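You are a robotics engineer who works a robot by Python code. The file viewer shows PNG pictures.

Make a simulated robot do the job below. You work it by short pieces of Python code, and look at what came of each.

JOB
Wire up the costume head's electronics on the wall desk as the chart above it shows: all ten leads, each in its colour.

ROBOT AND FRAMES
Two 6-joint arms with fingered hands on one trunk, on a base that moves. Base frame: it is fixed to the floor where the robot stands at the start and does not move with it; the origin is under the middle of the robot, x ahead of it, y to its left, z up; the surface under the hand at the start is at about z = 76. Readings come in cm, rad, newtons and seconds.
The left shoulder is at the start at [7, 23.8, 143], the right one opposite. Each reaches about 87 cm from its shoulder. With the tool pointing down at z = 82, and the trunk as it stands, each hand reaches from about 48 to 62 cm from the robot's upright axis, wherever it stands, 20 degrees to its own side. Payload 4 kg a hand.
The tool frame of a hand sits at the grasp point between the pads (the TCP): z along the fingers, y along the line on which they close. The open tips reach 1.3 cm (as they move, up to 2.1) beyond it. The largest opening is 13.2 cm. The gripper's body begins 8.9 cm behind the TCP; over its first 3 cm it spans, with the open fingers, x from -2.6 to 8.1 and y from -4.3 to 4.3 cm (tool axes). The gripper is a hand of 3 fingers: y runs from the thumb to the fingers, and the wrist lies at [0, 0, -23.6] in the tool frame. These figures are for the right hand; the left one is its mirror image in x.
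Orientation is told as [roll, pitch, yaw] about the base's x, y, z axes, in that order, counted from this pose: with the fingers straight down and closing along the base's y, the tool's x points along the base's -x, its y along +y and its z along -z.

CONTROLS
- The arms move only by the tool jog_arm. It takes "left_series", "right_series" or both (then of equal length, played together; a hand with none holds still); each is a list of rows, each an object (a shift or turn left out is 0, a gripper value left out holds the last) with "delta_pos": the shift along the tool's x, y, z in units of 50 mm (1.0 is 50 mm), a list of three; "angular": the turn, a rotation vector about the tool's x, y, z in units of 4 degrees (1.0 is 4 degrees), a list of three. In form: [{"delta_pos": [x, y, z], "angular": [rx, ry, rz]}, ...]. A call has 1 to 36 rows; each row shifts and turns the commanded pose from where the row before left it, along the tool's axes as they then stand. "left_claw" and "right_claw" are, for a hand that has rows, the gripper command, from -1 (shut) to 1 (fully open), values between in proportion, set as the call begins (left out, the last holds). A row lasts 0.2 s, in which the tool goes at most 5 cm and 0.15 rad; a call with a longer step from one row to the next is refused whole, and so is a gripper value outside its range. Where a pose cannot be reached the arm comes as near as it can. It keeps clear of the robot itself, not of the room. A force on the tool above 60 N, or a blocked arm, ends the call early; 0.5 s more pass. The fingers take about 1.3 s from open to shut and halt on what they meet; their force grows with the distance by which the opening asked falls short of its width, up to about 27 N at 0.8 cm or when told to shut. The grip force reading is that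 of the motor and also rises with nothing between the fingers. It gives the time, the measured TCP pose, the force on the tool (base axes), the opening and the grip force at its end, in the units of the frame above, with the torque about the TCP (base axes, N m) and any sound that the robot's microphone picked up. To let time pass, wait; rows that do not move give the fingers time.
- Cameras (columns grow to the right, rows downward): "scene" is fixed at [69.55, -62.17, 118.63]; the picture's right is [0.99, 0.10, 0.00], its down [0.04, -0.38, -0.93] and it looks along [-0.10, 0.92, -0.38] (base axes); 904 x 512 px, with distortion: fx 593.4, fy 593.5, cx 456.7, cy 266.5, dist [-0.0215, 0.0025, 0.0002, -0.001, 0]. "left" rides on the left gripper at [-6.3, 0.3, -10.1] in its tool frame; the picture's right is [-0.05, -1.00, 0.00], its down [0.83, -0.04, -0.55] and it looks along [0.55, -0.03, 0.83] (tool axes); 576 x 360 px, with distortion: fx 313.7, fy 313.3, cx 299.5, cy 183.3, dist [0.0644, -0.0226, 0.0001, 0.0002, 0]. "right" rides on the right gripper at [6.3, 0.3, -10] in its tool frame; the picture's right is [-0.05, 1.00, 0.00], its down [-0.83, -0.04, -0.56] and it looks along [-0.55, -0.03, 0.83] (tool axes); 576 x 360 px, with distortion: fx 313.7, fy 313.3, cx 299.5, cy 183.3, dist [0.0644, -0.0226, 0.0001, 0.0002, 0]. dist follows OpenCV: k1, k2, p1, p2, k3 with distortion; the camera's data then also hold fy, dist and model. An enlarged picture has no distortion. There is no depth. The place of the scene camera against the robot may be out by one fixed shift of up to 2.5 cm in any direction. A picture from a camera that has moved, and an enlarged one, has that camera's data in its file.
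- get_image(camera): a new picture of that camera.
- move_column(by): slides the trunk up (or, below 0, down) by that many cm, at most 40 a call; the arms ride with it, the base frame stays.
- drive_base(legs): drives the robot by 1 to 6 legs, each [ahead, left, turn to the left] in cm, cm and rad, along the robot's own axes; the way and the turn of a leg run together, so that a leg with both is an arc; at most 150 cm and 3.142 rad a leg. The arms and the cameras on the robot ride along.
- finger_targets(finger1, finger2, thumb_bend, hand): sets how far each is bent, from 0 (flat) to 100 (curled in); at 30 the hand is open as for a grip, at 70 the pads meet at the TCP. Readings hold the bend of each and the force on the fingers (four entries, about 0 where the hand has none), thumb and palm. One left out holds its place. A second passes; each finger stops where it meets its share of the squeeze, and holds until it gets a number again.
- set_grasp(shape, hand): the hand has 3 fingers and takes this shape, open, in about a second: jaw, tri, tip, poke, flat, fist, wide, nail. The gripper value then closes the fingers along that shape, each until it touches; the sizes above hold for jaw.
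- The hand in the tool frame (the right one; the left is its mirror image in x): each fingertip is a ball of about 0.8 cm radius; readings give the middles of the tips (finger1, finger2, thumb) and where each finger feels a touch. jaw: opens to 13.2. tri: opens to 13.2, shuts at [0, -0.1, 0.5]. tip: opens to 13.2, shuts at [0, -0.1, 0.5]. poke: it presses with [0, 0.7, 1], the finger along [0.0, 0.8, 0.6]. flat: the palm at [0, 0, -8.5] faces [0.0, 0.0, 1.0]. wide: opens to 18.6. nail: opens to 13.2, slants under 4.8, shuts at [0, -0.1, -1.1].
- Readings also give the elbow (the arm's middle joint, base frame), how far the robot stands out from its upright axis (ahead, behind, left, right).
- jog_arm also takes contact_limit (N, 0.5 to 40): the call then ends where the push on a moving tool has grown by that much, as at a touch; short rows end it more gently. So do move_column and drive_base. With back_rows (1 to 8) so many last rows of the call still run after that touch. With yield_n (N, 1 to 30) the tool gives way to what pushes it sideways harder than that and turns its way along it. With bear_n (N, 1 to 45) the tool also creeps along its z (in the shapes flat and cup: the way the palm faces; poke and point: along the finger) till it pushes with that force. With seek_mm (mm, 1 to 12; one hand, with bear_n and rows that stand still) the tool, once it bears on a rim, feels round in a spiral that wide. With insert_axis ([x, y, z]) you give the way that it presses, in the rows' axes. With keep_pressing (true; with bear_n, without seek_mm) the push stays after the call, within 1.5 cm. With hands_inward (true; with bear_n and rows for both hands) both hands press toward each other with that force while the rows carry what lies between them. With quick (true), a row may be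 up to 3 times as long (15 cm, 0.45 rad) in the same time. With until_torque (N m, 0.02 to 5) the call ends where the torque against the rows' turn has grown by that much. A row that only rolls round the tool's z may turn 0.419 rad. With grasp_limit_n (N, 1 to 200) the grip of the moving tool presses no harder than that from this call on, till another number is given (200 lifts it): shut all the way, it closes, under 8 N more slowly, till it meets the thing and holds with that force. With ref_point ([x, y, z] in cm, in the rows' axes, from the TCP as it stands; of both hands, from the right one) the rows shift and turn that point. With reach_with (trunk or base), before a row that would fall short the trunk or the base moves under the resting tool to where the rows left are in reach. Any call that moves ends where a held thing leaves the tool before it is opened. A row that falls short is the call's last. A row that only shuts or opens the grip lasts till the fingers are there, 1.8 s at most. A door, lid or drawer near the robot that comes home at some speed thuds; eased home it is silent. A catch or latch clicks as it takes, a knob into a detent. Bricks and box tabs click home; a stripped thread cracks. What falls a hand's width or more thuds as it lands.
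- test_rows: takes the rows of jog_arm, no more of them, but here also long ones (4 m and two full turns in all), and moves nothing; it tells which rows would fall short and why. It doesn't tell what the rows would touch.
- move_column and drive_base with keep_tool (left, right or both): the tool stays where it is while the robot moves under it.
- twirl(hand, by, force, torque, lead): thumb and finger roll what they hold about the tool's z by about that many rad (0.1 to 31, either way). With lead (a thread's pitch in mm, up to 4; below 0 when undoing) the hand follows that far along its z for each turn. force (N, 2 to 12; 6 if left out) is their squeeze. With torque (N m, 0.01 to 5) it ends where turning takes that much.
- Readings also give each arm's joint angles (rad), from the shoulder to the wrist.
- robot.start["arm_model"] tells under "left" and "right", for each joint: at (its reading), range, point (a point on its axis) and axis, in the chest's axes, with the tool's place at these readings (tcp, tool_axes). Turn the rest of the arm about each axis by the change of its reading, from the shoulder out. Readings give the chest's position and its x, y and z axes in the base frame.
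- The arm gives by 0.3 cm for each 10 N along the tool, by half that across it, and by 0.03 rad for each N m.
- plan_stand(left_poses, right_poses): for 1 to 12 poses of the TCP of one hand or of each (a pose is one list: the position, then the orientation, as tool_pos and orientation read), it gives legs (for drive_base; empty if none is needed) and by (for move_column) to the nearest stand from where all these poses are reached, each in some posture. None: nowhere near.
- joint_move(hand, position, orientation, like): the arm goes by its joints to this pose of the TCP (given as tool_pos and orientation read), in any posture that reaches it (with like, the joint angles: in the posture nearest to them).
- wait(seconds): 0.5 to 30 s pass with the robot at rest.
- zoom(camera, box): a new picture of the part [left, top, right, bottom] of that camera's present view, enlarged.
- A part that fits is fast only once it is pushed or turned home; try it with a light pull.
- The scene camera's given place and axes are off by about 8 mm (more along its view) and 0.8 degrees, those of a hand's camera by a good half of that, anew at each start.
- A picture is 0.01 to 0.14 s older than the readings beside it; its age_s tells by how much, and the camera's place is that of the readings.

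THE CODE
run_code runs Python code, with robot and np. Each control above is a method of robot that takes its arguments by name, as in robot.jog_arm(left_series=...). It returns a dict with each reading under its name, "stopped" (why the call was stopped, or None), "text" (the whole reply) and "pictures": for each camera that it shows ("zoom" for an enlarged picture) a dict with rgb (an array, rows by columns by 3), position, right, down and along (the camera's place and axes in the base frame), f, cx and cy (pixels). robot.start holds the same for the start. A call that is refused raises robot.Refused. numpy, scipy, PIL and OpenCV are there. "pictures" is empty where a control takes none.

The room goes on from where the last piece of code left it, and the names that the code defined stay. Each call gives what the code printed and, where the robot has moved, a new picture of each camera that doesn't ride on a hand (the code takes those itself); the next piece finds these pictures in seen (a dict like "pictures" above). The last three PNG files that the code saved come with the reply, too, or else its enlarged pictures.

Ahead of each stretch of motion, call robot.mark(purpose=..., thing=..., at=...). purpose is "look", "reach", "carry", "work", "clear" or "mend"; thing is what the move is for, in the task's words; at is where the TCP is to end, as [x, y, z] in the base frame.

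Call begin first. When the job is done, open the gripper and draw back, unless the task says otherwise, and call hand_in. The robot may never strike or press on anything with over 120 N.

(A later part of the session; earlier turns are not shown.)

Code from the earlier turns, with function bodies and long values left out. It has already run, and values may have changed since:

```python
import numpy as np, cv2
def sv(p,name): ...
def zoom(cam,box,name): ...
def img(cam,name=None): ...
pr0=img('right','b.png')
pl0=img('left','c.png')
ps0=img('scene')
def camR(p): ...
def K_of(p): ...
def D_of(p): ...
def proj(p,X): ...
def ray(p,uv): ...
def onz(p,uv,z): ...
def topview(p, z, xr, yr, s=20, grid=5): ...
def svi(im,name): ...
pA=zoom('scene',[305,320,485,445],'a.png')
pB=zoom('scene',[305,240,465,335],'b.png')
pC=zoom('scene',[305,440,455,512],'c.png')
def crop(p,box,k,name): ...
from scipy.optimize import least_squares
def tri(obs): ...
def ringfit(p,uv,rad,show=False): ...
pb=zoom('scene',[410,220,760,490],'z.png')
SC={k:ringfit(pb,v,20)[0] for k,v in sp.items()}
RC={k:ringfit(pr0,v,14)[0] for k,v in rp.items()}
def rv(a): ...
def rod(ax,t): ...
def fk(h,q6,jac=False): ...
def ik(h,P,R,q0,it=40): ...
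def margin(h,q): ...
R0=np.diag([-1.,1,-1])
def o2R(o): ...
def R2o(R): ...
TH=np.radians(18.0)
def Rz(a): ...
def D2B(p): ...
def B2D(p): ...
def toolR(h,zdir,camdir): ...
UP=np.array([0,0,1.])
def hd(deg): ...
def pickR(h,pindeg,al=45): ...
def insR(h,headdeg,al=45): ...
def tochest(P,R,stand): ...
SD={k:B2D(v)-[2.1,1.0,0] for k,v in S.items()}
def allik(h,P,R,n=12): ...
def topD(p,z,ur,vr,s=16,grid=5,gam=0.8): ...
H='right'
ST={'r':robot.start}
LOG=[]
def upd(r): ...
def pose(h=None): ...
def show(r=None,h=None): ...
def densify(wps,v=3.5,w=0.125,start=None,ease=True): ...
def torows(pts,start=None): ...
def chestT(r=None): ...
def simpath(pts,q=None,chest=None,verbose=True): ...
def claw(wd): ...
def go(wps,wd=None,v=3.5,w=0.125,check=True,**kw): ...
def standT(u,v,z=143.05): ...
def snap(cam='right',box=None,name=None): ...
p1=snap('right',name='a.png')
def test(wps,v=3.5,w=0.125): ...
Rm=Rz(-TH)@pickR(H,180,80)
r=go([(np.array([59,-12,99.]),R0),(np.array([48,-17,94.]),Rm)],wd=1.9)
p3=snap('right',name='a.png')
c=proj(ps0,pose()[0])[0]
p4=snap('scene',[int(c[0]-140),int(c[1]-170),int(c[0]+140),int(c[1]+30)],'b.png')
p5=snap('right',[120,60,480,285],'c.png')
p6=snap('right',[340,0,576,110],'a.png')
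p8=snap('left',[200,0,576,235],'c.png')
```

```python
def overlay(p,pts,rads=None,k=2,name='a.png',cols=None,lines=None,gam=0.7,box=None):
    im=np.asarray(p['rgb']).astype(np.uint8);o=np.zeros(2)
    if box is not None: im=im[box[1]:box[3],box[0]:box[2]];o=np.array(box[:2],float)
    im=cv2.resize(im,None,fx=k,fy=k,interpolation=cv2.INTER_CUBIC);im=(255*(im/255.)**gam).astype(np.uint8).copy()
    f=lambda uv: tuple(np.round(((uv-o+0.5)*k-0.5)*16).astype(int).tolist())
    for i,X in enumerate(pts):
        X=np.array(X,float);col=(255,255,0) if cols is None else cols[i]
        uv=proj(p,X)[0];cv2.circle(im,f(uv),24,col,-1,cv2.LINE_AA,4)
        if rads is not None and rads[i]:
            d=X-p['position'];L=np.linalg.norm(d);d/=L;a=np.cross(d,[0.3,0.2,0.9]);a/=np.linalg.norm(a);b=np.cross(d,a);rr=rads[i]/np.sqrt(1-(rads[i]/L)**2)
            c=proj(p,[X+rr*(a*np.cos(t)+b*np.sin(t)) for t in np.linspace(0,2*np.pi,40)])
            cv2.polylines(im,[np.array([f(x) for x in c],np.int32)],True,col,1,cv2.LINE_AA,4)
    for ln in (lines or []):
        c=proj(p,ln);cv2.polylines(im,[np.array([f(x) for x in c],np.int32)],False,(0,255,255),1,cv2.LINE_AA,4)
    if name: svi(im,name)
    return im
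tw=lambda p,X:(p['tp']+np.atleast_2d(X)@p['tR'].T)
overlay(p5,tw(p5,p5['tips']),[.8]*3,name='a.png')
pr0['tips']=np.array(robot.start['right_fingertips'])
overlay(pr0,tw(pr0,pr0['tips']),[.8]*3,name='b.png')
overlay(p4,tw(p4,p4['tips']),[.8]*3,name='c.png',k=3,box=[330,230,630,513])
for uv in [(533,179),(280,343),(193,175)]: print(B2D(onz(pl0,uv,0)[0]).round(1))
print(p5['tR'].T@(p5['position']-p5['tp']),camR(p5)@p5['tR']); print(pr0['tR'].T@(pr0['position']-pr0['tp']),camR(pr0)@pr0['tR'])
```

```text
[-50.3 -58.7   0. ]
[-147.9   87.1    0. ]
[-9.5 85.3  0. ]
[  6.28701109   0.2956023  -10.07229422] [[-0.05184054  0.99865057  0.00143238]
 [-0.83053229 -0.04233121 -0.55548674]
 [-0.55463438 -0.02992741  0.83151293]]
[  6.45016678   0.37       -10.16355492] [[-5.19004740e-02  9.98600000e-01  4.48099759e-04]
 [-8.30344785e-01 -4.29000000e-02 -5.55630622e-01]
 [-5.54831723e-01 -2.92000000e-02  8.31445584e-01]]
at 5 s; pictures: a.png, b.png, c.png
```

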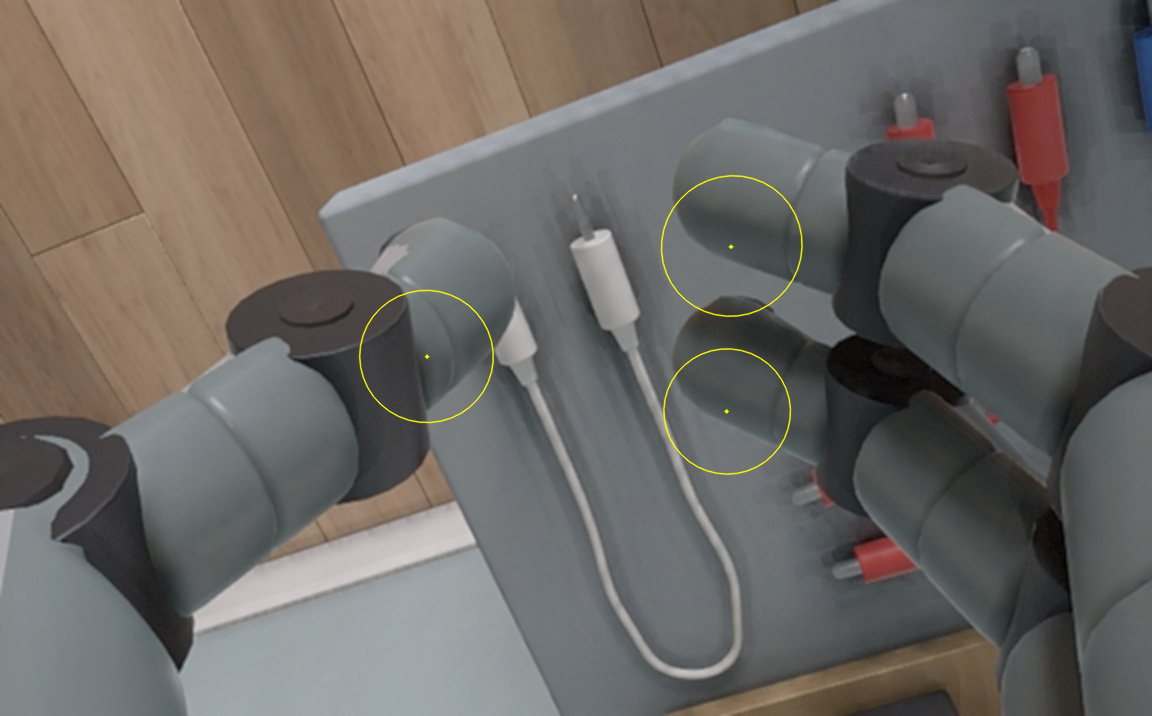

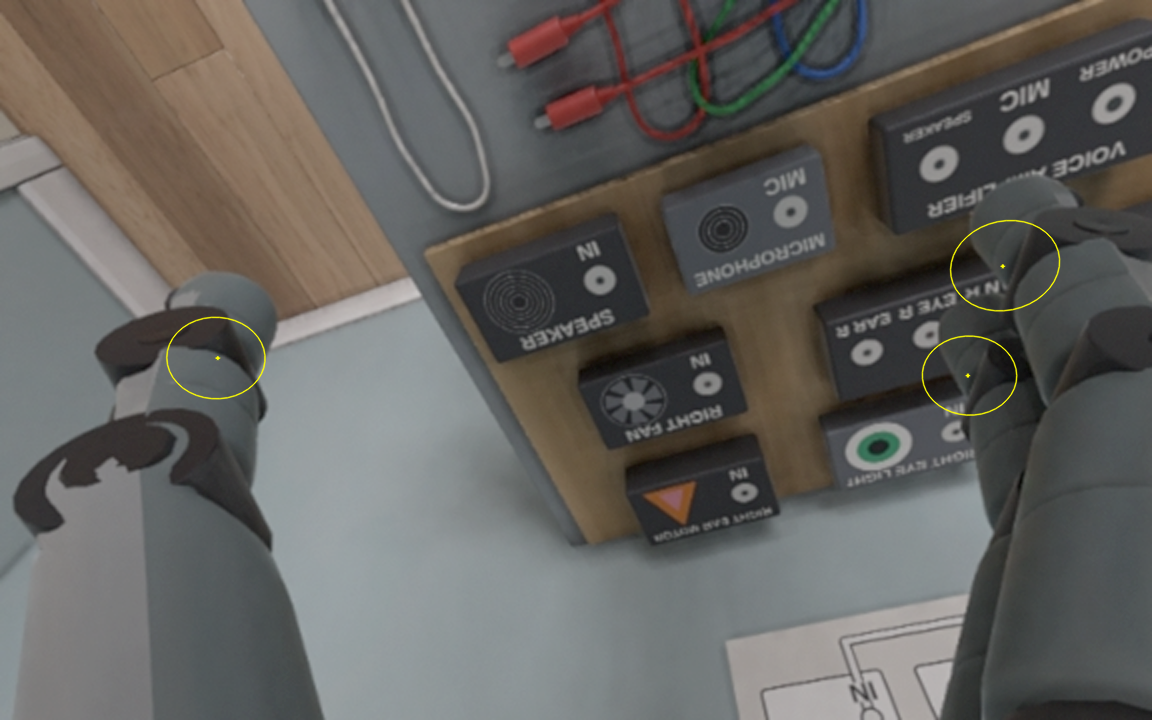

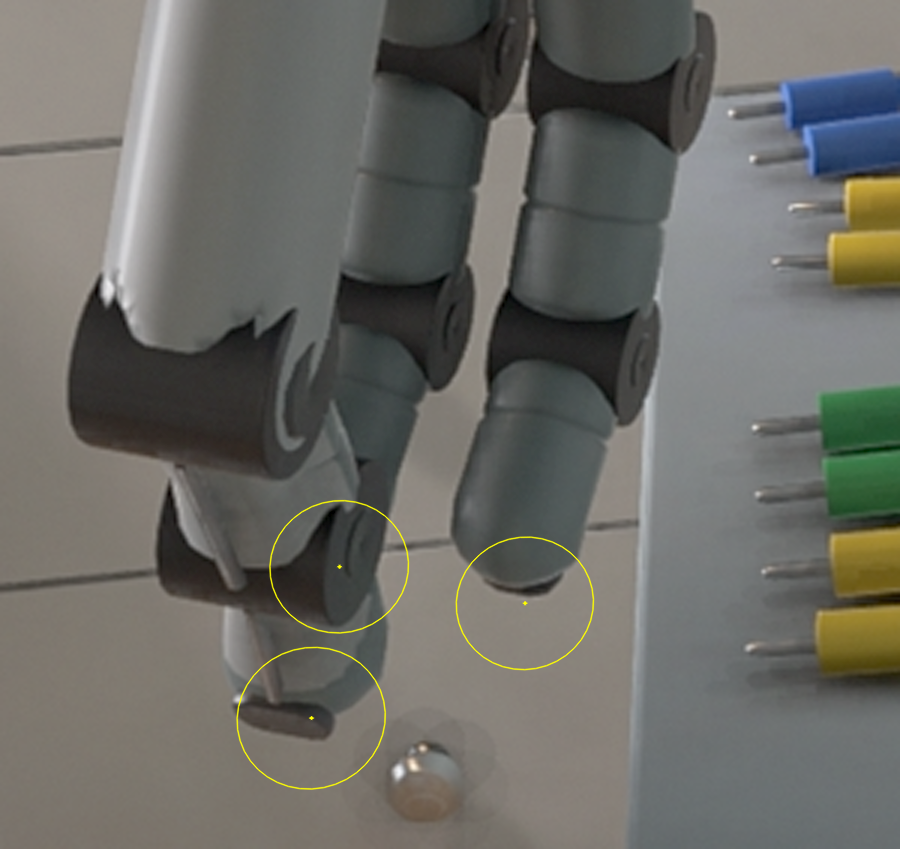

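```python
CAL={'right':np.zeros(6),'scene':np.zeros(6),'left':np.zeros(6)}
MOUNT=np.array([6.33,0.32,-10.08])
def cal(p,C=None):
    C=C or CAL;d=C[p['cam']];R=camR(p);q=dict(p)
    pos=np.array(p['position'],float)
    if p['cam']=='right': pos=0.5*(pos+p['tp']+p['tR']@MOUNT)
    q['position']=pos+d[:3]@R;R2=rv(d[3:]).T@R
    q['right'],q['down'],q['along']=R2
    if p['cam']=='right': q['tp']=pos-p['tR']@MOUNT
    return q
def fproj(p,X):
    Xc=(np.atleast_2d(X)-p['position'])@camR(p).T
    x=Xc[:,0]/Xc[:,2];y=Xc[:,1]/Xc[:,2];k=D_of(p);r2=x*x+y*y
    rad=1+k[0]*r2+k[1]*r2*r2
    xd=x*rad+2*k[2]*x*y+k[3]*(r2+2*x*x);yd=y*rad+k[2]*(r2+2*y*y)+2*k[3]*x*y
    return np.c_[p['f']*xd+p['cx'],p.get('fy',p['f'])*yd+p['cy']]
OBS=[]   # (pic,name,uv,sigma_cm)
TOBS=[]  # (pic,tool point,uv,sigma_cm)
for k in SC: OBS.append((pb,k,SC[k],0.04))
for k in RC: OBS.append((pr0,k,RC[k],0.06))
for k,uv in {'spk':(303,150),'aSPK':(472,93),'aMIC':(515,78),'rfan':(358,201),'rear':(375,255)}.items(): OBS.append((p1,k,ringfit(p1,uv,14)[0],0.06))
OBS.append((p3,'spk',ringfit(p3,(412,315),13)[0],0.06))
for n,a,b in [('w1l',(p5,(287.5,97)),(pC,(71,247))),('b2l',(p6,(457,96)),(pA,(128,209))),('b2r',(p6,(357,132)),(pA,(128,264))),('r1l',(p6,(258,188)),(pA,(149,325))),('r1r',(p6,(161,223)),(pA,(149,396)))]:
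    OBS.append((a[0],n,np.array(a[1],float),0.08));OBS.append((b[0],n,np.array(b[1],float),0.08))
for p,l in [(p5,[(0,(372,94)),(1,(368.5,179)),(2,(223,144))]),(pr0,[(2,(112.5,157.5)),(0,(513,110)),(1,(493,170))]),(p4,[(1,(503.3,403.3)),(2,(431.7,443.3))])]:
    for i,uv in l: TOBS.append((p,p['tips'][i],np.array(uv,float),0.08))
PT={k:D2B([*SD[k][:2],80]) for k in SD}
PT.update({'w1l':D2B([43,-32,76.7]),'b2l':D2B([43,-13,76.7]),'b2r':D2B([43,-16,76.7]),'r1l':D2B([43,-19,76.7]),'r1r':D2B([43,-22,76.7])})
GROUPS=[['EARL','EYEL','FANL','POWER','FANR','EYER','EARR'],['aPOW','aMIC','aSPK'],['batA','batB'],['w1l','b2l','b2r','r1l','r1r']]
SAME=[['reye','leye'],['rear','lear'],['rfan','lfan']]
def bundle(verbose=True):
    names=sorted({o[1] for o in OBS});ix={n:i for i,n in enumerate(names)}
    pics={id(o[0]):o[0] for o in OBS+TOBS}
    def res(x):
        C={'right':x[:6],'scene':x[6:12],'left':np.zeros(6)};X=x[12:].reshape(-1,3);cp={k:cal(p,C) for k,p in pics.items()};r=[]
        for p,n,uv,s in OBS:
            q=cp[id(p)];r.append((fproj(q,X[ix[n]])[0]-uv)/q['f']*np.linalg.norm(X[ix[n]]-q['position'])/s)
        for p,T,uv,s in TOBS:
            q=cp[id(p)];W=q['tp']+q['tR']@T;r.append((fproj(q,W)[0]-uv)/q['f']*np.linalg.norm(W-q['position'])/s)
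        r.append(x[:3]/0.5);r.append(x[3:6]/0.008);r.append(x[6:9]/1.6);r.append(x[9:12]/0.014)
        for g in GROUPS+SAME:
            z=np.array([X[ix[n],2] for n in g if n in ix]);r.append((z-z.mean())/0.03)
        r.append(np.array([(X[ix[n],2]-80)/1.5 for n in names if n in SD]))
        return np.concatenate(r)
    x0=np.r_[CAL['right'],CAL['scene'],np.concatenate([PT[n] for n in names])]
    s=least_squares(res,x0,loss='soft_l1',f_scale=2,x_scale='jac')
    CAL['right']=s.x[:6];CAL['scene']=s.x[6:12]
    for n in names:PT[n]=s.x[12:].reshape(-1,3)[ix[n]]
    r=res(s.x);sd=np.sqrt(np.diag(np.linalg.pinv(s.jac.T@s.jac)))
    print('right',CAL['right'].round(4),'sd',sd[:6].round(4));print('scene',CAL['scene'].round(4),'sd',sd[6:12].round(4));print('rms',np.sqrt(np.mean(r**2)))
    if verbose:
        for i,o in enumerate(OBS+TOBS):
            if np.abs(r[2*i:2*i+2]).max()>2: print('big',o[0]['id'],o[1],r[2*i:2*i+2].round(1))
        print({n:B2D(PT[n]).round(2).tolist() for n in names})
bundle()
q=cal(p5);q['tp']
def tplane(p,uv,x):
    q=cal(p);o=q['tR'].T@(q['position']-q['tp']);d=q['tR'].T@ray(q,uv)[0];return o+d*(x-o[0])/d[0]
print('thumb distal',tplane(p5,(158,153),1.1),'thumb prox',tplane(p3,(115,212),1.45),'f1 distal',tplane(p5,(465,82),2.2),'f1 prox',tplane(p3,(510,157),2.35))
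print('thumb distal',tplane(pr0,(83,168),1.1),'thumb prox',tplane(pr0,(58,224),1.45))
```

```text
right [-0.2294  0.6203  0.0218 -0.0084  0.0008 -0.0023] sd [0.0973 0.0917 0.0594 0.0067 0.0061 0.0026]
scene [-7.4000e-01  1.3505e+00  1.4988e+00  1.2000e-03  6.9000e-03  1.3400e-02] sd [0.27   0.2517 0.1992 0.0042 0.0043 0.0052]
rms 0.3126093992912671
{'EARL': [76.38, 5.83, 79.86], 'EARR': [76.26, -15.0, 79.86], 'EYEL': [76.36, 2.35, 79.86], 'EYER': [76.29, -11.54, 79.86], 'FANL': [76.34, -1.11, 79.86], 'FANR': [76.31, -8.06, 79.86], 'POWER': [76.32, -4.59, 79.86], 'aMIC': [66.37, -6.48, 79.65], 'aPOW': [66.39, -2.71, 79.65], 'aSPK': [66.35, -10.25, 79.65], 'b2l': [42.91, -12.97, 76.74], 'b2r': [42.88, -16.11, 76.74], 'batA': [66.28, 10.02, 80.0], 'batB': [66.27, 6.09, 80.0], 'lear': [85.14, 15.1, 80.08], 'leye': [84.34, -0.48, 80.0], 'lfan': [75.82, 15.19, 79.28], 'mic': [66.29, -17.42, 79.27], 'r1l': [43.46, -19.45, 76.74], 'r1r': [43.42, -22.78, 76.74], 'rear': [84.95, -24.52, 80.08], 'reye': [84.29, -11.75, 80.0], 'rfan': [75.6, -24.46, 79.28], 'spk': [66.22, -28.16, 79.66], 'w1l': [42.85, -32.15, 76.74]}
thumb distal [ 1.1        -2.7244724  -1.78456637] thumb prox [ 1.45       -4.31662368 -4.8362131 ] f1 distal [ 2.2         3.13053955 -1.59538275] f1 prox [ 2.35        4.19864791 -4.65230133]
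thumb distal [ 1.1        -6.68256878 -2.18438842] thumb prox [ 1.45       -5.35592406 -5.16726061]
at 5 s; pictures: none, as the robot has not moved
```

```python
def pinch(T=(0,-1.24,0.36),F=(-1.17,1.24,0.5),al=45):
    T=np.array(T,float);F=np.array(F,float);e=F-T;e/=np.linalg.norm(e)
    x=np.cross(e,[0,0,1.]);x/=np.linalg.norm(x);z=np.cross(x,e);a=np.radians(al)
    p=x*np.sin(a)+z*np.cos(a);n=np.cross(e,p)
    return (T+F)/2,np.c_[n,e,p]
GC,GR=pinch();print(GC,GR.round(3))
def toolpose(X,N,P,gc=None,gr=None):
    gc=GC if gc is None else gc;gr=GR if gr is None else gr
    P=np.array(P,float);P/=np.linalg.norm(P);N=np.array(N,float);N=N-P*(N@P);N/=np.linalg.norm(N)
    R=np.c_[N,np.cross(P,N),P]@gr.T;return np.array(X,float)-R@gc,R
def pickP(Xd,pin,pitch=0):
    a=np.radians(pitch);return toolpose(D2B(Xd),UP,hd(pin)*np.cos(a)-UP*np.sin(a))
def insP(Xd,head): return toolpose(D2B(Xd),-hd(head),-UP)
def standT(u,v,psi,z): 
    R=Rz(TH+np.radians(psi));return D2B([u,v,z])+R@np.array([0.6,0.43,0]),R
def okq(q,e): return e<0.1 and q[1]>-0.12 and q[2]>0.35 and abs(q[4])<1.95
def solve(PR,stand,seeds=([0.2,0.3,1,0,-1.2,-1.6],[0.2,0.6,1,1.2,-1.2,0],[0.2,0.6,1,-1.2,-1.2,1])):
    c,Rc=standT(*stand)
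    for s in seeds:
        q,e=ik(H,Rc.T@(PR[0]-c),Rc.T@PR[1],s,it=30)
        if okq(q,e) and q[4]<0: return q
    return None
tasks={'pick':lambda v:pickP([46,v,76.9],180),'hov':lambda v:pickP([46,v,84],180),'pk2':lambda v:pickP([56,v,76.9],180),'near':lambda v:insP([66.3,v,81.5],0),'ctl':lambda v:insP([76.3,v,81.5],0),'far':lambda v:insP([85,v,81.7],0),'hi':lambda v:insP([55,v,114],0)}
vs=np.arange(-40,61,5)
for psi,u in [(0,13),(60,9.5),(90,15)]:
  for z in (143,137,131):
    out=[]
    for n,f in tasks.items():
        ok=[v for v in vs if solve(f(v),(u,0,psi,z)) is not None]
        out.append('%s %s'%(n,(int(min(ok)),int(max(ok)),len(ok)) if ok else None))
    print(psi,z,' '.join(out))
```

```text
[-0.585  0.     0.43 ] [[ 0.624 -0.426  0.655]
 [ 0.334  0.903  0.269]
 [-0.706  0.051  0.706]]
0 143 pick None hov (-40, -40, 1) pk2 None near (-40, -20, 5) ctl (-40, -20, 5) far None hi None
0 137 pick (-40, -35, 2) hov None pk2 None near (-40, -20, 5) ctl (-40, -20, 5) far (-35, -20, 4) hi None
0 131 pick None hov None pk2 None near (-40, -20, 5) ctl (-40, -20, 5) far (-40, -20, 5) hi None
60 143 pick (-30, 20, 11) hov (-40, 30, 15) pk2 (-15, 5, 5) near (-40, 35, 16) ctl (-40, 30, 15) far (-30, 25, 12) hi None
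60 137 pick (-40, 30, 15) hov (-10, 35, 10) pk2 (-30, 20, 11) near (-15, 30, 10) ctl (-20, 35, 12) far (-40, 30, 15) hi None
60 131 pick (-15, 35, 11) hov (0, 40, 7) pk2 (-35, 30, 14) near (-5, 30, 8) ctl (-5, 40, 10) far (-10, 35, 10) hi None
90 143 pick (-20, 40, 13) hov (5, 50, 10) pk2 (-10, 30, 9) near (-35, 50, 14) ctl (-30, 45, 13) far (-25, 40, 14) hi (55, 60, 2)
90 137 pick (-30, 45, 11) hov (15, 55, 9) pk2 (-20, 40, 13) near (5, 55, 11) ctl (10, 50, 9) far (10, 50, 9) hi (60, 60, 1)
90 131 pick (15, 50, 8) hov (25, 55, 7) pk2 (15, 45, 7) near (10, 60, 11) ctl (20, 55, 8) far (25, 50, 6) hi None
at 5 s; pictures: none, as the robot has not moved
```

```python
tasks['pk-90']=lambda v:pickP([56,v,76.9],-90)
tasks['pk90']=lambda v:pickP([54,v,76.9],90)
tasks['pk125']=lambda v:pickP([53,v,76.9],125)
tasks['ctl+30']=lambda v:insP([76.3,v,81.5],30)
tasks['ctl-30']=lambda v:insP([76.3,v,81.5],-30)
tasks['hi']=lambda v:insP([68,v,113],0)
for st in [(14,0,90,142)]:
  for n,f in tasks.items():
    print(n)
    for v in (-20,-10,0,10,20,30,40):
        c,Rc=standT(*st);P,R=f(v)
        print('   ',v,[q.round(2).tolist() for q in allik(H,Rc.T@(P-c),Rc.T@R,8) if q[4]<0])
```

```text
pick
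    -20 [[-0.97, 0.46, 0.78, 2.07, -1.12, -2.18]]
    -10 [[-1.0, 0.54, 1.12, 1.98, -1.02, -1.84]]
    0 [[-0.91, 0.61, 1.28, 1.87, -1.0, -1.55]]
    10 [[-0.73, 0.63, 1.32, 1.73, -1.06, -1.31]]
    20 [[-0.48, 0.59, 1.25, 1.59, -1.18, -1.15]]
    30 [[-0.17, 0.52, 1.05, 1.44, -1.3, -1.08]]
    40 [[0.24, 0.44, 0.62, 1.27, -1.37, -1.17]]
hov
    -20 []
    -10 []
    0 []
    10 [[-0.99, 0.87, 1.64, 1.93, -0.88, -1.21]]
    20 [[-0.69, 0.81, 1.58, 1.74, -1.06, -0.98]]
    30 [[-0.34, 0.68, 1.41, 1.55, -1.28, -0.86]]
    40 [[0.03, 0.54, 1.12, 1.36, -1.44, -0.86]]
pk2
    -20 []
    -10 [[-0.77, 0.64, 0.65, 2.05, -1.28, -2.04]]
    0 [[-0.74, 0.71, 0.9, 2.0, -1.22, -1.75]]
    10 [[-0.57, 0.73, 0.95, 1.88, -1.25, -1.54]]
    20 [[-0.3, 0.69, 0.86, 1.7, -1.34, -1.4]]
    30 [[0.1, 0.62, 0.52, 1.46, -1.43, -1.4]]
    40 []
near
    -20 []
    -10 []
    0 [[-1.08, 0.38, 1.71, -0.73, -0.97, 0.4]]
    10 [[-0.88, 0.4, 1.75, -0.58, -1.1, 0.17]]
    20 [[-0.62, 0.37, 1.69, -0.51, -1.2, -0.03]]
    30 [[-0.33, 0.32, 1.52, -0.51, -1.25, -0.18]]
    40 [[-0.02, 0.26, 1.25, -0.56, -1.23, -0.26]]
ctl
    -20 []
    -10 []
    0 [[-1.08, 0.64, 1.55, -0.55, -0.85, 0.53]]
    10 [[-0.88, 0.67, 1.59, -0.37, -0.97, 0.28]]
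    20 [[-0.61, 0.63, 1.52, -0.29, -1.06, 0.04]]
    30 [[-0.3, 0.54, 1.36, -0.3, -1.11, -0.16]]
    40 [[0.05, 0.44, 1.05, -0.39, -1.07, -0.29]]
far
    -20 [[-1.08, 0.58, 0.85, -1.45, -0.45, 1.54]]
    -10 [[-1.11, 0.7, 1.17, -0.81, -0.54, 0.94]]
    0 [[-1.03, 0.79, 1.33, -0.46, -0.66, 0.59]]
    10 [[-0.84, 0.82, 1.37, -0.24, -0.78, 0.3]]
    20 [[-0.56, 0.77, 1.3, -0.14, -0.87, 0.02]]
    30 [[-0.21, 0.67, 1.11, -0.17, -0.92, -0.21]]
    40 [[0.21, 0.55, 0.72, -0.32, -0.85, -0.35]]
hi
    -20 []
    -10 []
    0 []
    10 []
    20 []
    30 []
    40 []
pk-90
    -20 [[-0.97, 0.51, 1.38, 0.59, -1.23, -2.13]]
    -10 [[-0.8, 0.54, 1.44, 0.59, -1.44, -2.09]]
    0 [[-0.57, 0.52, 1.39, 0.55, -1.64, -2.09]]
    10 [[-0.28, 0.46, 1.24, 0.46, -1.78, -2.15]]
    20 [[0.06, 0.39, 0.93, 0.31, -1.82, -2.23]]
    30 []
    40 []
pk90
    -20 []
    -10 []
    0 []
    10 [[-1.03, 0.39, 1.43, -2.75, -0.37, -2.0]]
    20 [[-0.88, 0.42, 1.52, -2.5, -0.14, -2.22]]
    30 [[-0.67, 0.42, 1.51, 0.03, -0.07, 1.52]]
    40 [[-0.4, 0.38, 1.39, 0.43, -0.22, 1.06]]
pk125
    -20 []
    -10 [[-0.95, 0.42, 0.66, 2.81, -1.16, -1.89]]
    0 [[-1.02, 0.5, 1.08, 2.81, -0.84, -1.72]]
    10 [[-0.96, 0.57, 1.28, 2.69, -0.63, -1.5]]
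    20 [[-0.8, 0.61, 1.35, 2.4, -0.51, -1.15]]
    30 [[-0.57, 0.59, 1.31, 2.0, -0.52, -0.74]]
    40 [[-0.28, 0.53, 1.16, 1.69, -0.61, -0.5]]
ctl+30
    -20 [[-1.03, 0.42, 0.59, -2.35, -0.83, 1.89]]
    -10 []
    0 []
    10 [[-1.04, 0.71, 1.49, -0.92, -0.58, 0.49]]
    20 [[-0.83, 0.73, 1.51, -0.58, -0.61, 0.09]]
    30 [[-0.55, 0.67, 1.43, -0.36, -0.66, -0.28]]
    40 [[-0.22, 0.58, 1.24, -0.27, -0.68, -0.57]]
ctl-30
    -20 []
    -10 [[-1.09, 0.67, 1.5, -0.15, -1.0, 0.7]]
    0 [[-0.9, 0.7, 1.55, -0.05, -1.18, 0.54]]
    10 [[-0.64, 0.67, 1.5, -0.04, -1.33, 0.36]]
    20 [[-0.33, 0.58, 1.34, -0.12, -1.41, 0.18]]
    30 [[0.03, 0.48, 1.05, -0.25, -1.4, 0.05]]
    40 [[0.58, 0.37, 0.29, -0.5, -1.15, 0.09]]
at 5 s; pictures: none, as the robot has not moved
```

```python
def drive_to(u,v,psi=90,**kw):
    x,y,h=ST['r']['robot x, y, heading'];t=D2B([u,v,0])[:2]-[x,y]
    t=np.array([[np.cos(h),np.sin(h)],[-np.sin(h),np.cos(h)]])@t;f=TH+np.radians(psi)-h
    if abs(f)>1e-3:
        V=np.array([[np.sin(f),-(1-np.cos(f))],[1-np.cos(f),np.sin(f)]])/f;t=np.linalg.solve(V,t)
    r=upd(robot.drive_base(legs=[[float(t[0]),float(t[1]),float(f)]],**kw))
    x,y,h=r['robot x, y, heading'];print('base',B2D([x,y,0]).round(1),np.degrees(h-TH).round(1));show();return r
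r=drive_to(13,-8)
r=upd(robot.finger_targets(hand='right',finger1=100));show();print(r['right_fingertips'],r['right_bend'])
p9=snap('right',name='a.png')
```

```text
base [13.3 -8.2  0. ] 88.3
t 9.6 stop None | D [31.68 39.19 93.92] o [-0.001, 0.172, 1.853] F [0.3 0.  0.1] w 1.82 gf 0.1 ff [0.1, 0.1, 0.1, 0.0, 0.1, 0.1] q [ 0.34 -0.17  1.43 -0.16 -1.94 -1.54]
   >> cut short: leg 1
t 10.8 stop None | D [31.65 39.27 93.85] o [0.0, 0.173, 1.852] F [0.6 0.2 0.5] w 1.02 gf 0.1 ff [0.0, 0.0, 0.1, 0.1, 0.1, 0.0] q [ 0.34 -0.17  1.42 -0.16 -1.94 -1.54]
[[1.2, -1.74, -1.81], [-1.15, 1.83, 0.51], [0.07, -1.98, 0.41]] [86.0, 64.0, 64.0]
at 11 s; pictures: scene, a.png
```

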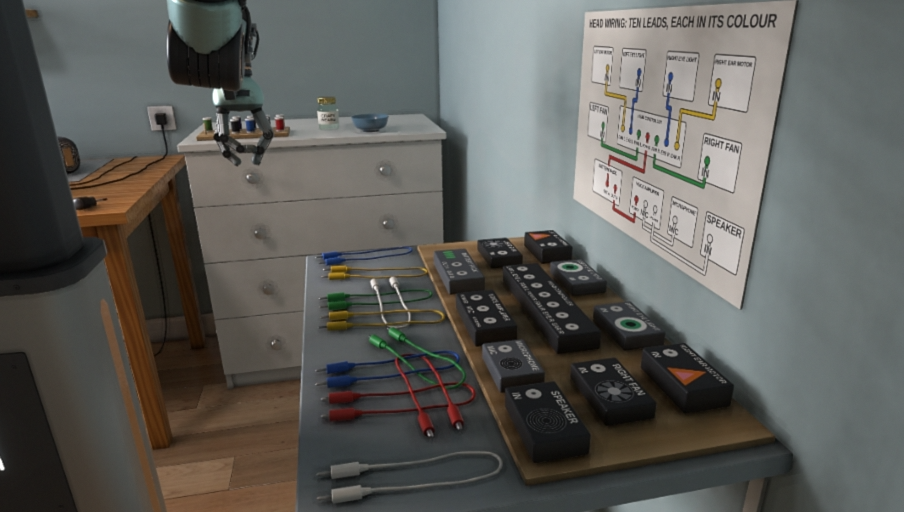

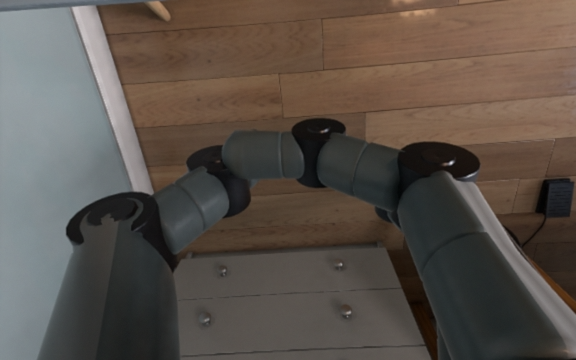

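```python
print([l for l in LOG[-2]['text'].split('\n') if not l.startswith(('left_','right_'))])
print([l for l in LOG[-1]['text'].split('\n') if not l.startswith(('left_',))])
r=upd(robot.wait(seconds=0.5));print(r['right_fingertips'],r['right_bend'],r['right_finger forces'],r['right_gripper_force'])
p10=snap('right',name='a.png')
p11=snap('scene',[190,80,310,180],'b.png')
print(B2D(onz(cal(p10),(168,20),0)[0]))
```

```text
['time: 9.6', 'trunk travel left (down, up): [-87.5, 6.5]', 'robot x, y, heading: [15.18, -3.67, 1.855]', 'stands out: [56.3, 27.0, 57.0, 30.0]', 'chest position: [14.9, -3.49, 142.8]', 'chest axes: [[-0.2796, 0.9601, -0.0015], [-0.9601, -0.2796, -0.001], [-0.0014, 0.0011, 1.0]]', 'stops so far: 1', 'cut short: leg 1']
['time: 10.8', 'right_tool_pos: [17.97, 47.13, 93.85]', 'right_orientation: [0.0, 0.173, 1.852]', 'right_force: [0.5, 0.4, 0.5]', 'right_mean force: [0.03, -0.1, -0.13]', 'right_torque: [0.01, 0.04, -0.03]', 'right_grip_width: 1.02', 'right_gripper_force: 0.1', 'right_shape: fingers', 'right_bend: [86.0, 64.0, 64.0]', 'right_finger forces: [0.0, 0.0, 0.1, 0.1, 0.1, 0.0]', 'right_fingertips: [[1.2, -1.74, -1.81], [-1.15, 1.83, 0.51], [0.07, -1.98, 0.41]]', 'right_joint angles: [0.339, -0.173, 0.0, 1.424, -0.161, -1.936, -1.543]', 'right_elbow: [26.9, 20.69, 114.19]', 'trunk travel left (down, up): [-87.5, 6.5]', 'robot x, y, heading: [15.17, -3.66, 1.855]', 'stands out: [56.4, 27.0, 57.0, 30.0]', 'chest position: [15.04, -3.52, 142.86]', 'chest axes: [[-0.2791, 0.9603, -0.002], [-0.9603, -0.2791, -0.001], [-0.0015, 0.0017, 1.0]]', 'stops so far: 1']
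[[1.26, -2.1, -2.54], [-1.15, 1.83, 0.51], [-0.09, -2.04, 0.34]] [91.0, 64.0, 64.0] [0.1, 0.0, 0.0, 0.0, 0.0, 0.0] 0.1
[70.48261102 27.27152824  0.        ]
at 11 s; pictures: scene, a.png, b.png
```

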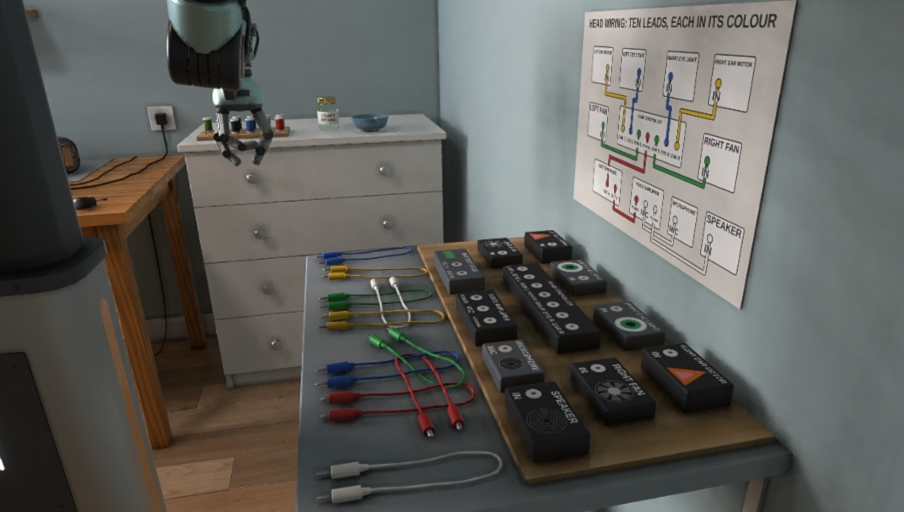

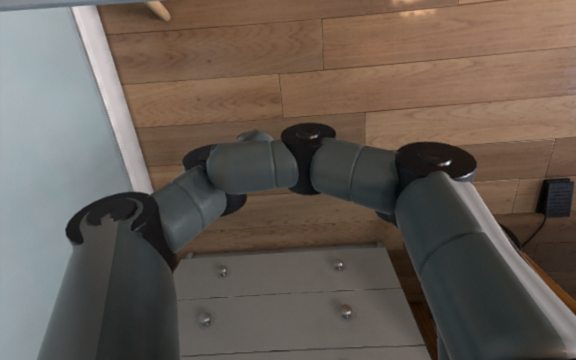

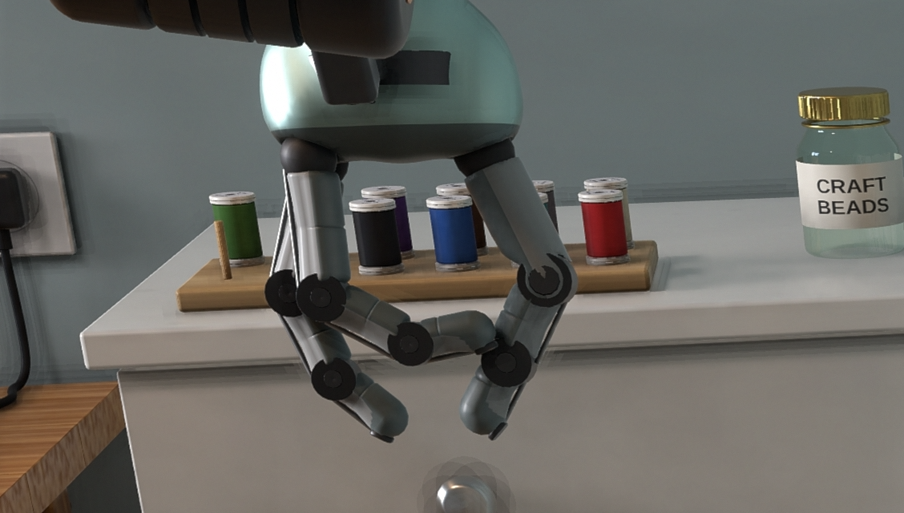

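```python
ZD=76.05;RP=0.68
for uv in [(93,125),(133,119),(213,110),(78,93),(117,87),(195,79)]: print(B2D(onz(cal(pB),uv,ZD+RP)[0]).round(2))
def pickP(Xd,pin,pitch=0,roll=6):
    a=np.radians(pitch);P=hd(pin)*np.cos(a)-UP*np.sin(a);E=np.cross(hd(pin),UP)
    N=UP*np.cos(np.radians(roll))+E*np.sin(np.radians(roll))
    return toolpose(D2B(Xd),N,P)
P,R=pickP([46,25.7,77],182);print('thumb,f2 z',(P+R@[0,-1.24,.36])[2],(P+R@[-1.17,1.24,.5])[2])
hov=pickP([50.5,25.7,82.5],182)
test([hov,],v=4,w=0.14);
```

```text
[43.62 24.58 76.73]
[44.96 24.81 76.73]
[47.66 24.99 76.73]
[43.14 27.8  76.73]
[44.48 28.06 76.73]
[47.17 28.18 76.73]
thumb,f2 z 77.14350220069215 76.85649779930786
sim n 11 err 0.00 marg [1.22 0.28 0.89 1.54 0.07 1.53] maxdq 0.17 min|q5| 1.54 qend [ 0.07  0.57  0.92  1.33 -1.54 -0.99]
every row is in reach
right fingertips at the last pose, as now bent (base frame): [[42.4, 38.2, 85.3], [39.3, 41.8, 82.5], [40.9, 38.1, 82.4]]
at 11 s; pictures: scene
```

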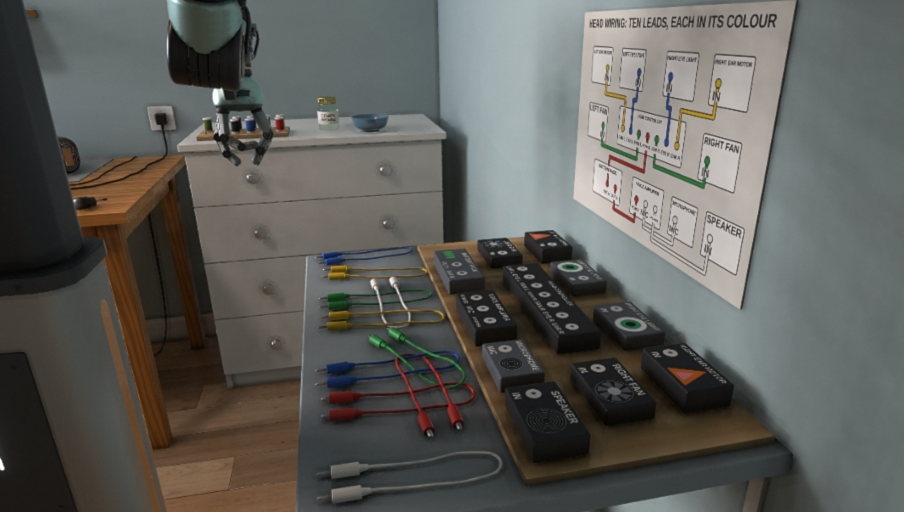

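```python
hov=pickP([51,25.2,82.5],185)
r=go([hov],v=4,w=0.135)
print(r['right_fingertips'],r['right_bend'])
p12=snap('right',name='a.png')
p13=snap('right',[170,0,430,162],'b.png')
def scenezoom(X,wd=150,name='c.png'):
    c=fproj(cal(dict(ps0,cam='scene')),X)[0];hh=wd*512/904
    x0=int(np.clip(c[0]-wd/2,0,904-wd));y0=int(np.clip(c[1]-hh/2,0,512-hh))
    return snap('scene',[x0,y0,x0+int(wd),y0+int(hh)],name)
p14=scenezoom(D2B([50,25,80]))
```

```text
t 14.1 stop None | D [51.19 24.94 83.27] o [0.325, 0.73, 0.901] F [-0.1 -0.7  0.1] w 3.5 gf 0.1 ff [0.0, 0.0, 0.1, 0.1, 0.1, 0.0] q [ 0.08  0.58  0.9   1.31 -1.58 -1.04]
[[1.2, -2.19, -4.44], [-1.15, 1.83, 0.51], [0.0, -1.93, 0.39]] [100.0, 64.0, 38.0]
at 14 s; pictures: scene, a.png, b.png, c.png
```

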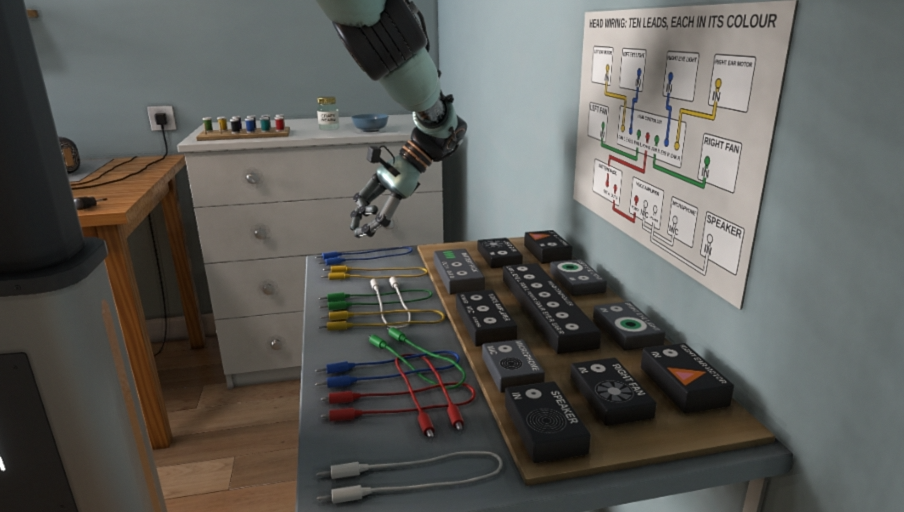

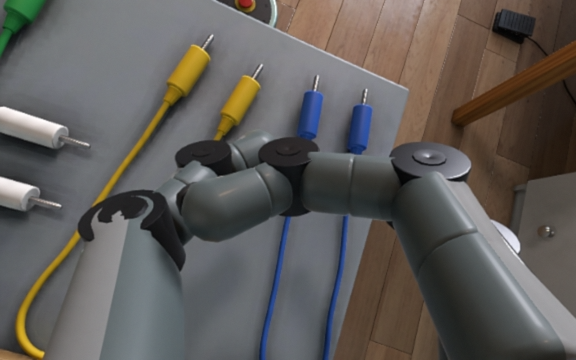

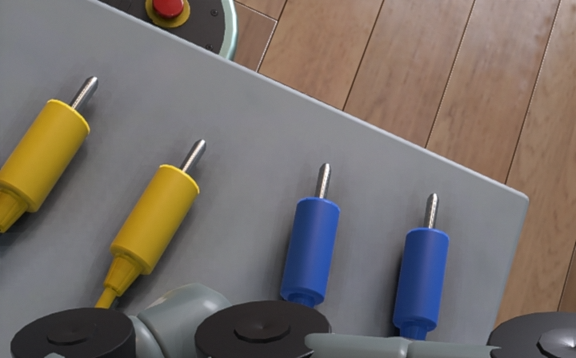

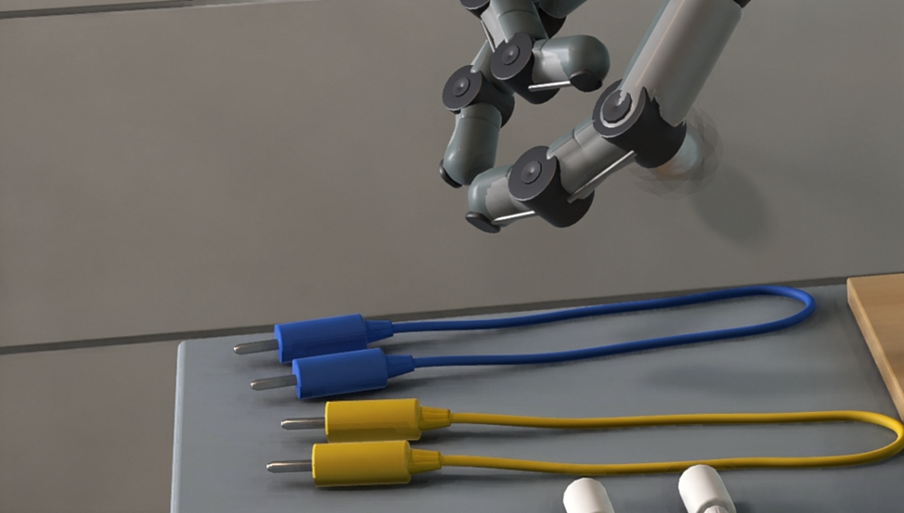

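```python
for n,a,b in [('y1r',(94,77),(267,467)),('y1l',(203,141),(281,424)),('b1r',(326,164),(251,386)),('b1l',(434,194),(234,350))]:
    X,e=tri([(cal(p13),a),(cal(p14),b)]);print(n,B2D(X).round(2),np.round(e,2));PT[n]=X
    OBS.append((p13,n,np.array(a,float),0.06));OBS.append((p14,n,np.array(b,float),0.06))
GROUPS[3]+=['y1r','y1l','b1r','b1l']
TOBS.append((p14,p14['tips'][1],np.array([466,163.]),0.1));TOBS.append((p14,p14['tips'][2],np.array([496,196.]),0.1));TOBS.append((p14,p14['tips'][0],np.array([584,60.]),0.1))
TOBS.append((p11,p11['tips'][1],np.array([387,415.]),0.1));TOBS.append((p11,p11['tips'][2],np.array([483,412.]),0.1))
bundle()
svi(topD(cal(p13),76.75,(40,52),(16,32),s=60,grid=1),'a.png')
q=cal(p14);overlay(q,tw(q,q['tips']),[.8]*3,name='b.png',box=[400,0,760,260],k=3);
```

```text
y1r [44.04 18.19 76.57] [0.04 0.04]
y1l [44.5  21.48 76.55] [0.05 0.05]
b1r [43.65 24.89 76.53] [0.04 0.04]
b1l [43.15 28.17 76.53] [0.03 0.03]
right [-2.562e-01  5.995e-01  3.150e-02 -9.700e-03  2.700e-03  1.000e-04] sd [0.0739 0.0682 0.058  0.0044 0.0044 0.0015]
scene [-0.8065  1.484   1.4151  0.0031  0.0088  0.0131] sd [0.1288 0.1069 0.1743 0.0014 0.0013 0.0031]
rms 0.40940113545401663
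big 16 [-1.15  1.83  0.51] [-2.1  1.1]
{'EARL': [76.58, 6.01, 79.83], 'EARR': [76.39, -14.96, 79.83], 'EYEL': [76.55, 2.51, 79.83], 'EYER': [76.43, -11.47, 79.83], 'FANL': [76.52, -0.98, 79.83], 'FANR': [76.46, -7.97, 79.83], 'POWER': [76.49, -4.48, 79.83], 'aMIC': [66.49, -6.4, 79.62], 'aPOW': [66.51, -2.62, 79.62], 'aSPK': [66.46, -10.19, 79.62], 'b1l': [43.26, 28.15, 76.63], 'b1r': [43.74, 24.9, 76.63], 'b2l': [43.0, -12.86, 76.64], 'b2r': [42.96, -16.01, 76.64], 'batA': [66.43, 10.14, 80.0], 'batB': [66.41, 6.18, 80.0], 'lear': [85.42, 15.37, 80.05], 'leye': [84.52, -0.4, 80.0], 'lfan': [76.05, 15.47, 79.24], 'mic': [66.39, -17.37, 79.22], 'r1l': [43.53, -19.37, 76.64], 'r1r': [43.48, -22.71, 76.64], 'rear': [85.08, -24.51, 80.05], 'reye': [84.43, -11.74, 80.0], 'rfan': [75.71, -24.43, 79.24], 'spk': [66.3, -28.15, 79.62], 'w1l': [42.9, -32.12, 76.64], 'y1l': [44.58, 21.51, 76.63], 'y1r': [44.11, 18.24, 76.63]}
at 14 s; pictures: a.png, b.png
```

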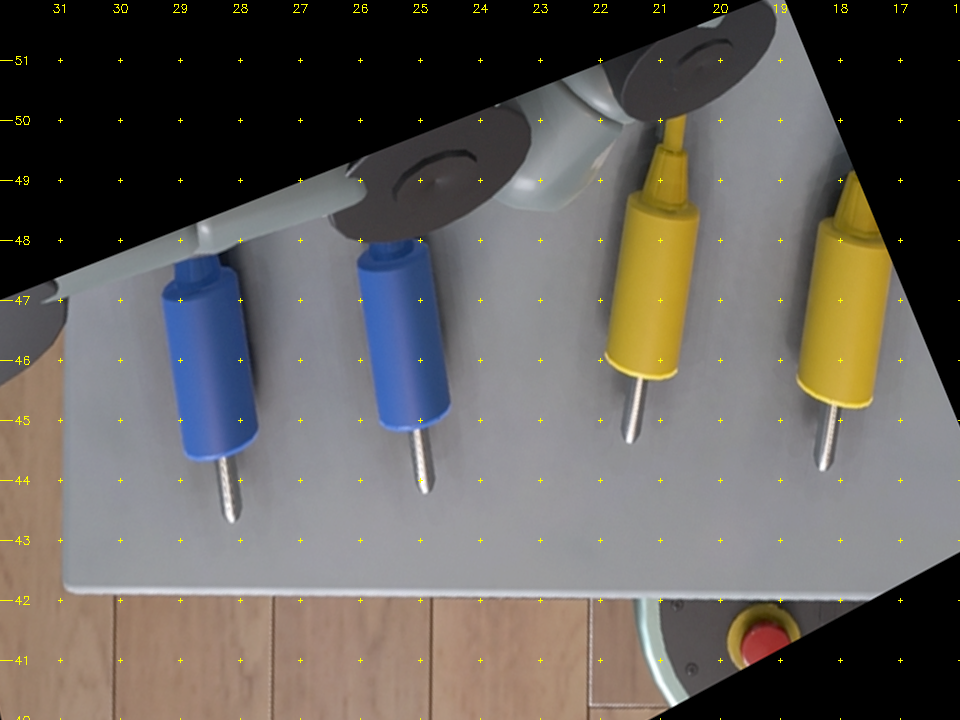

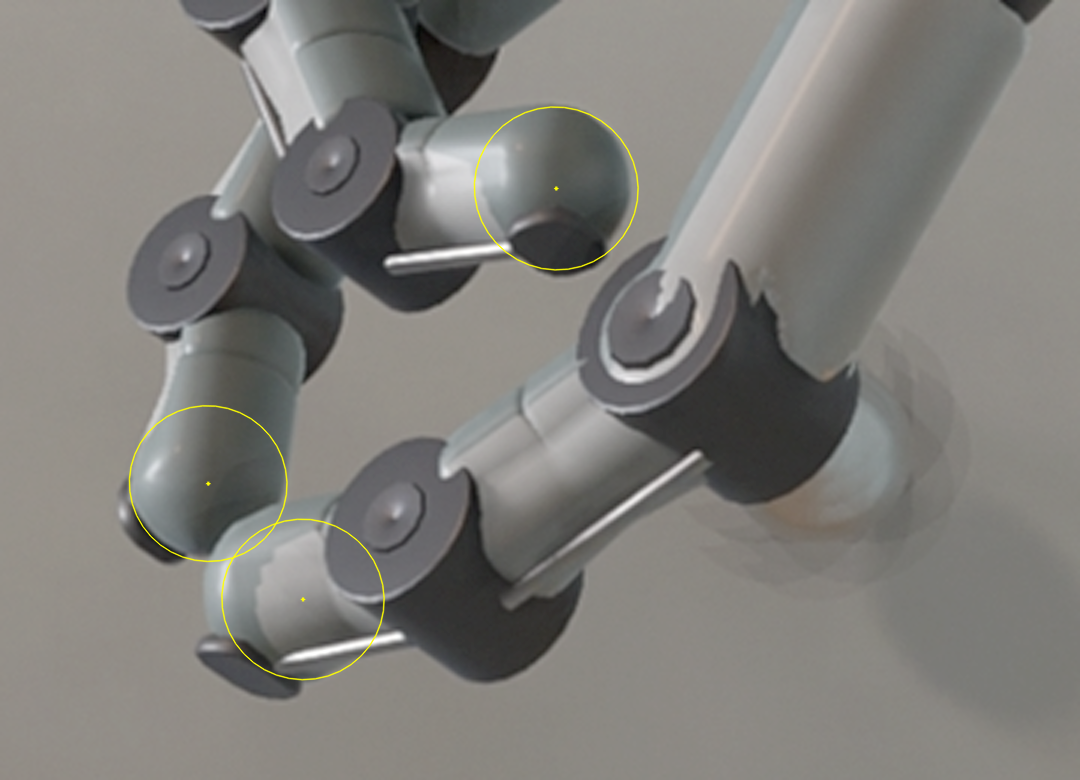

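```python
from scipy.optimize import minimize
from scipy.ndimage import map_coordinates,gaussian_filter
ZD=76.0;RP=0.6;LB=2.7;LS=0.9
PINL={'red':0.95,'blue':1.35,'yellow':1.4,'green':1.4,'white':1.4};PINR={'red':0.275,'blue':0.175,'yellow':0.175,'green':0.175,'white':0.175}
GC,GR=pinch((0,-1.14,0.38),(-1.17,1.14,0.5))
def colmap(p,col):
    a=np.asarray(p['rgb']).astype(float)+4;s=a.sum(2);r,g,b=a[...,0]/s,a[...,1]/s,a[...,2]/s
    if col=='blue': m=(b-(r+g)/2-0.08)/0.2
    elif col=='yellow': m=(np.minimum(r,g)-b-0.04)/0.2
    elif col=='green': m=(g-(r+b)/2-0.05)/0.15
    elif col=='red': m=(r-(g+b)/2-0.08)/0.25
    else: m=(s/3-60)/150+3*(r-b)
    return np.clip(m,0,1)
def perp(A):
    a=np.cross(A,[0.31,0.17,0.93]);a/=np.linalg.norm(a);return a,np.cross(A,a)
_t=np.linspace(0,2*np.pi,33)
def circ(c,A,r):
    a,b=perp(A);return c+r*(np.outer(np.cos(_t),a)+np.outer(np.sin(_t),b))
def pluglines(F,A,col,p):
    # F front face centre, A unit axis toward pin
    s=np.cross(A,F-p['position']);s/=np.linalg.norm(s);L=PINL[col];r=PINR[col]
    return [circ(F,A,RP),circ(F-A*LB,A,RP),circ(F-A*(LB+LS),A,0.25)]+[np.array([F+k*RP*s,F-A*LB+k*RP*s]) for k in(1,-1)]+[np.array([F+r*s,F+A*(L-r)+r*s,F+A*L,F+A*(L-r)-r*s,F-r*s])]+[np.array([F-A*LB+k*.38*s,F-A*(LB+LS)+k*.25*s]) for k in(1,-1)]
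def edgepts(F,A,p):
    # silhouette points of the body with outward directions (3D)
    d=F-A*LB/2-p['position'];d/=np.linalg.norm(d);s=np.cross(A,d);s/=np.linalg.norm(s);t=np.cross(s,A)
    P=[];Nn=[]
    for k in(1,-1):
        for l in np.linspace(0.15,LB-0.15,12):P.append(F-A*l+k*RP*s);Nn.append(k*s)
    sg=np.sign(A@d) or 1
    for c,o,angs in((F,1,[-65,-55,-45,-35,35,45,55,65]),(F-A*LB,-1,[-70,-60,-50,50,60,70])):
        tt=t*np.sign(t@d)*(-1)*sg*o
        for a in np.radians(angs):P.append(c+RP*(s*np.sin(a)+tt*np.cos(a)));Nn.append(o*A)
    return np.array(P),np.array(Nn)
def escore(m,p,F,A,eps=0.07):
    P,Nn=edgepts(F,A,p);a=fproj(p,P-Nn*eps);b=fproj(p,P+Nn*eps)
    return (map_coordinates(m,a.T[::-1],order=1,mode='nearest')-map_coordinates(m,b.T[::-1],order=1,mode='nearest')).mean()
def axisD(deg,pitch=0): a=np.radians(pitch);return hd(deg)*np.cos(a)-UP*np.sin(a)
def fitdesk(p,col,cu,cv,deg,z=None,rng=0.8,arng=15,name='a.png'):
    # cu,cv: guess of body centre (desk frame)
    q=cal(p);z=z or ZD+RP;m0=colmap(p,col);ppc=q['f']/np.linalg.norm(D2B([cu,cv,z])-q['position'])
    def FA(x):A=axisD(x[2]);return D2B([x[0],x[1],z])+A*LB/2,A
    m=gaussian_filter(m0,0.12*ppc);best=max(((escore(m,q,*FA([cu+a,cv+b,deg+c]),eps=0.2),(cu+a,cv+b,deg+c)) for a in np.arange(-rng,rng+.01,0.25) for b in np.arange(-rng,rng+.01,0.25) for c in np.arange(-arng,arng+1,7.5)))[1]
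    x=np.array(best)
    for sg,eps in((0.1,0.15),(0.035,0.05)):
        m=gaussian_filter(m0,sg*ppc);s=minimize(lambda y:-escore(m,q,*FA(y*[1,1,30]),eps=eps),x/[1,1,30],method='Nelder-Mead',options=dict(initial_simplex=x/[1,1,30]+np.r_[np.zeros((1,3)),np.eye(3)*0.1],xatol=2e-3,fatol=1e-4));x=s.x*[1,1,30]
    F,A=FA(x);print('plug centre',x.round(2),'score %.2f'%-s.fun)
    if name: overlay(q,[],lines=pluglines(F,A,col,q),name=name)
    return x
x=fitdesk(p13,'blue',46.4,25.2,185)
x2=fitdesk(p13,'yellow',46.8,18,172,name='b.png')
```

```text
plug centre [ 46.41  25.3  187.99] score 0.66
plug centre [ 46.78  17.87 171.6 ] score 0.66
at 14 s; pictures: a.png, b.png
```

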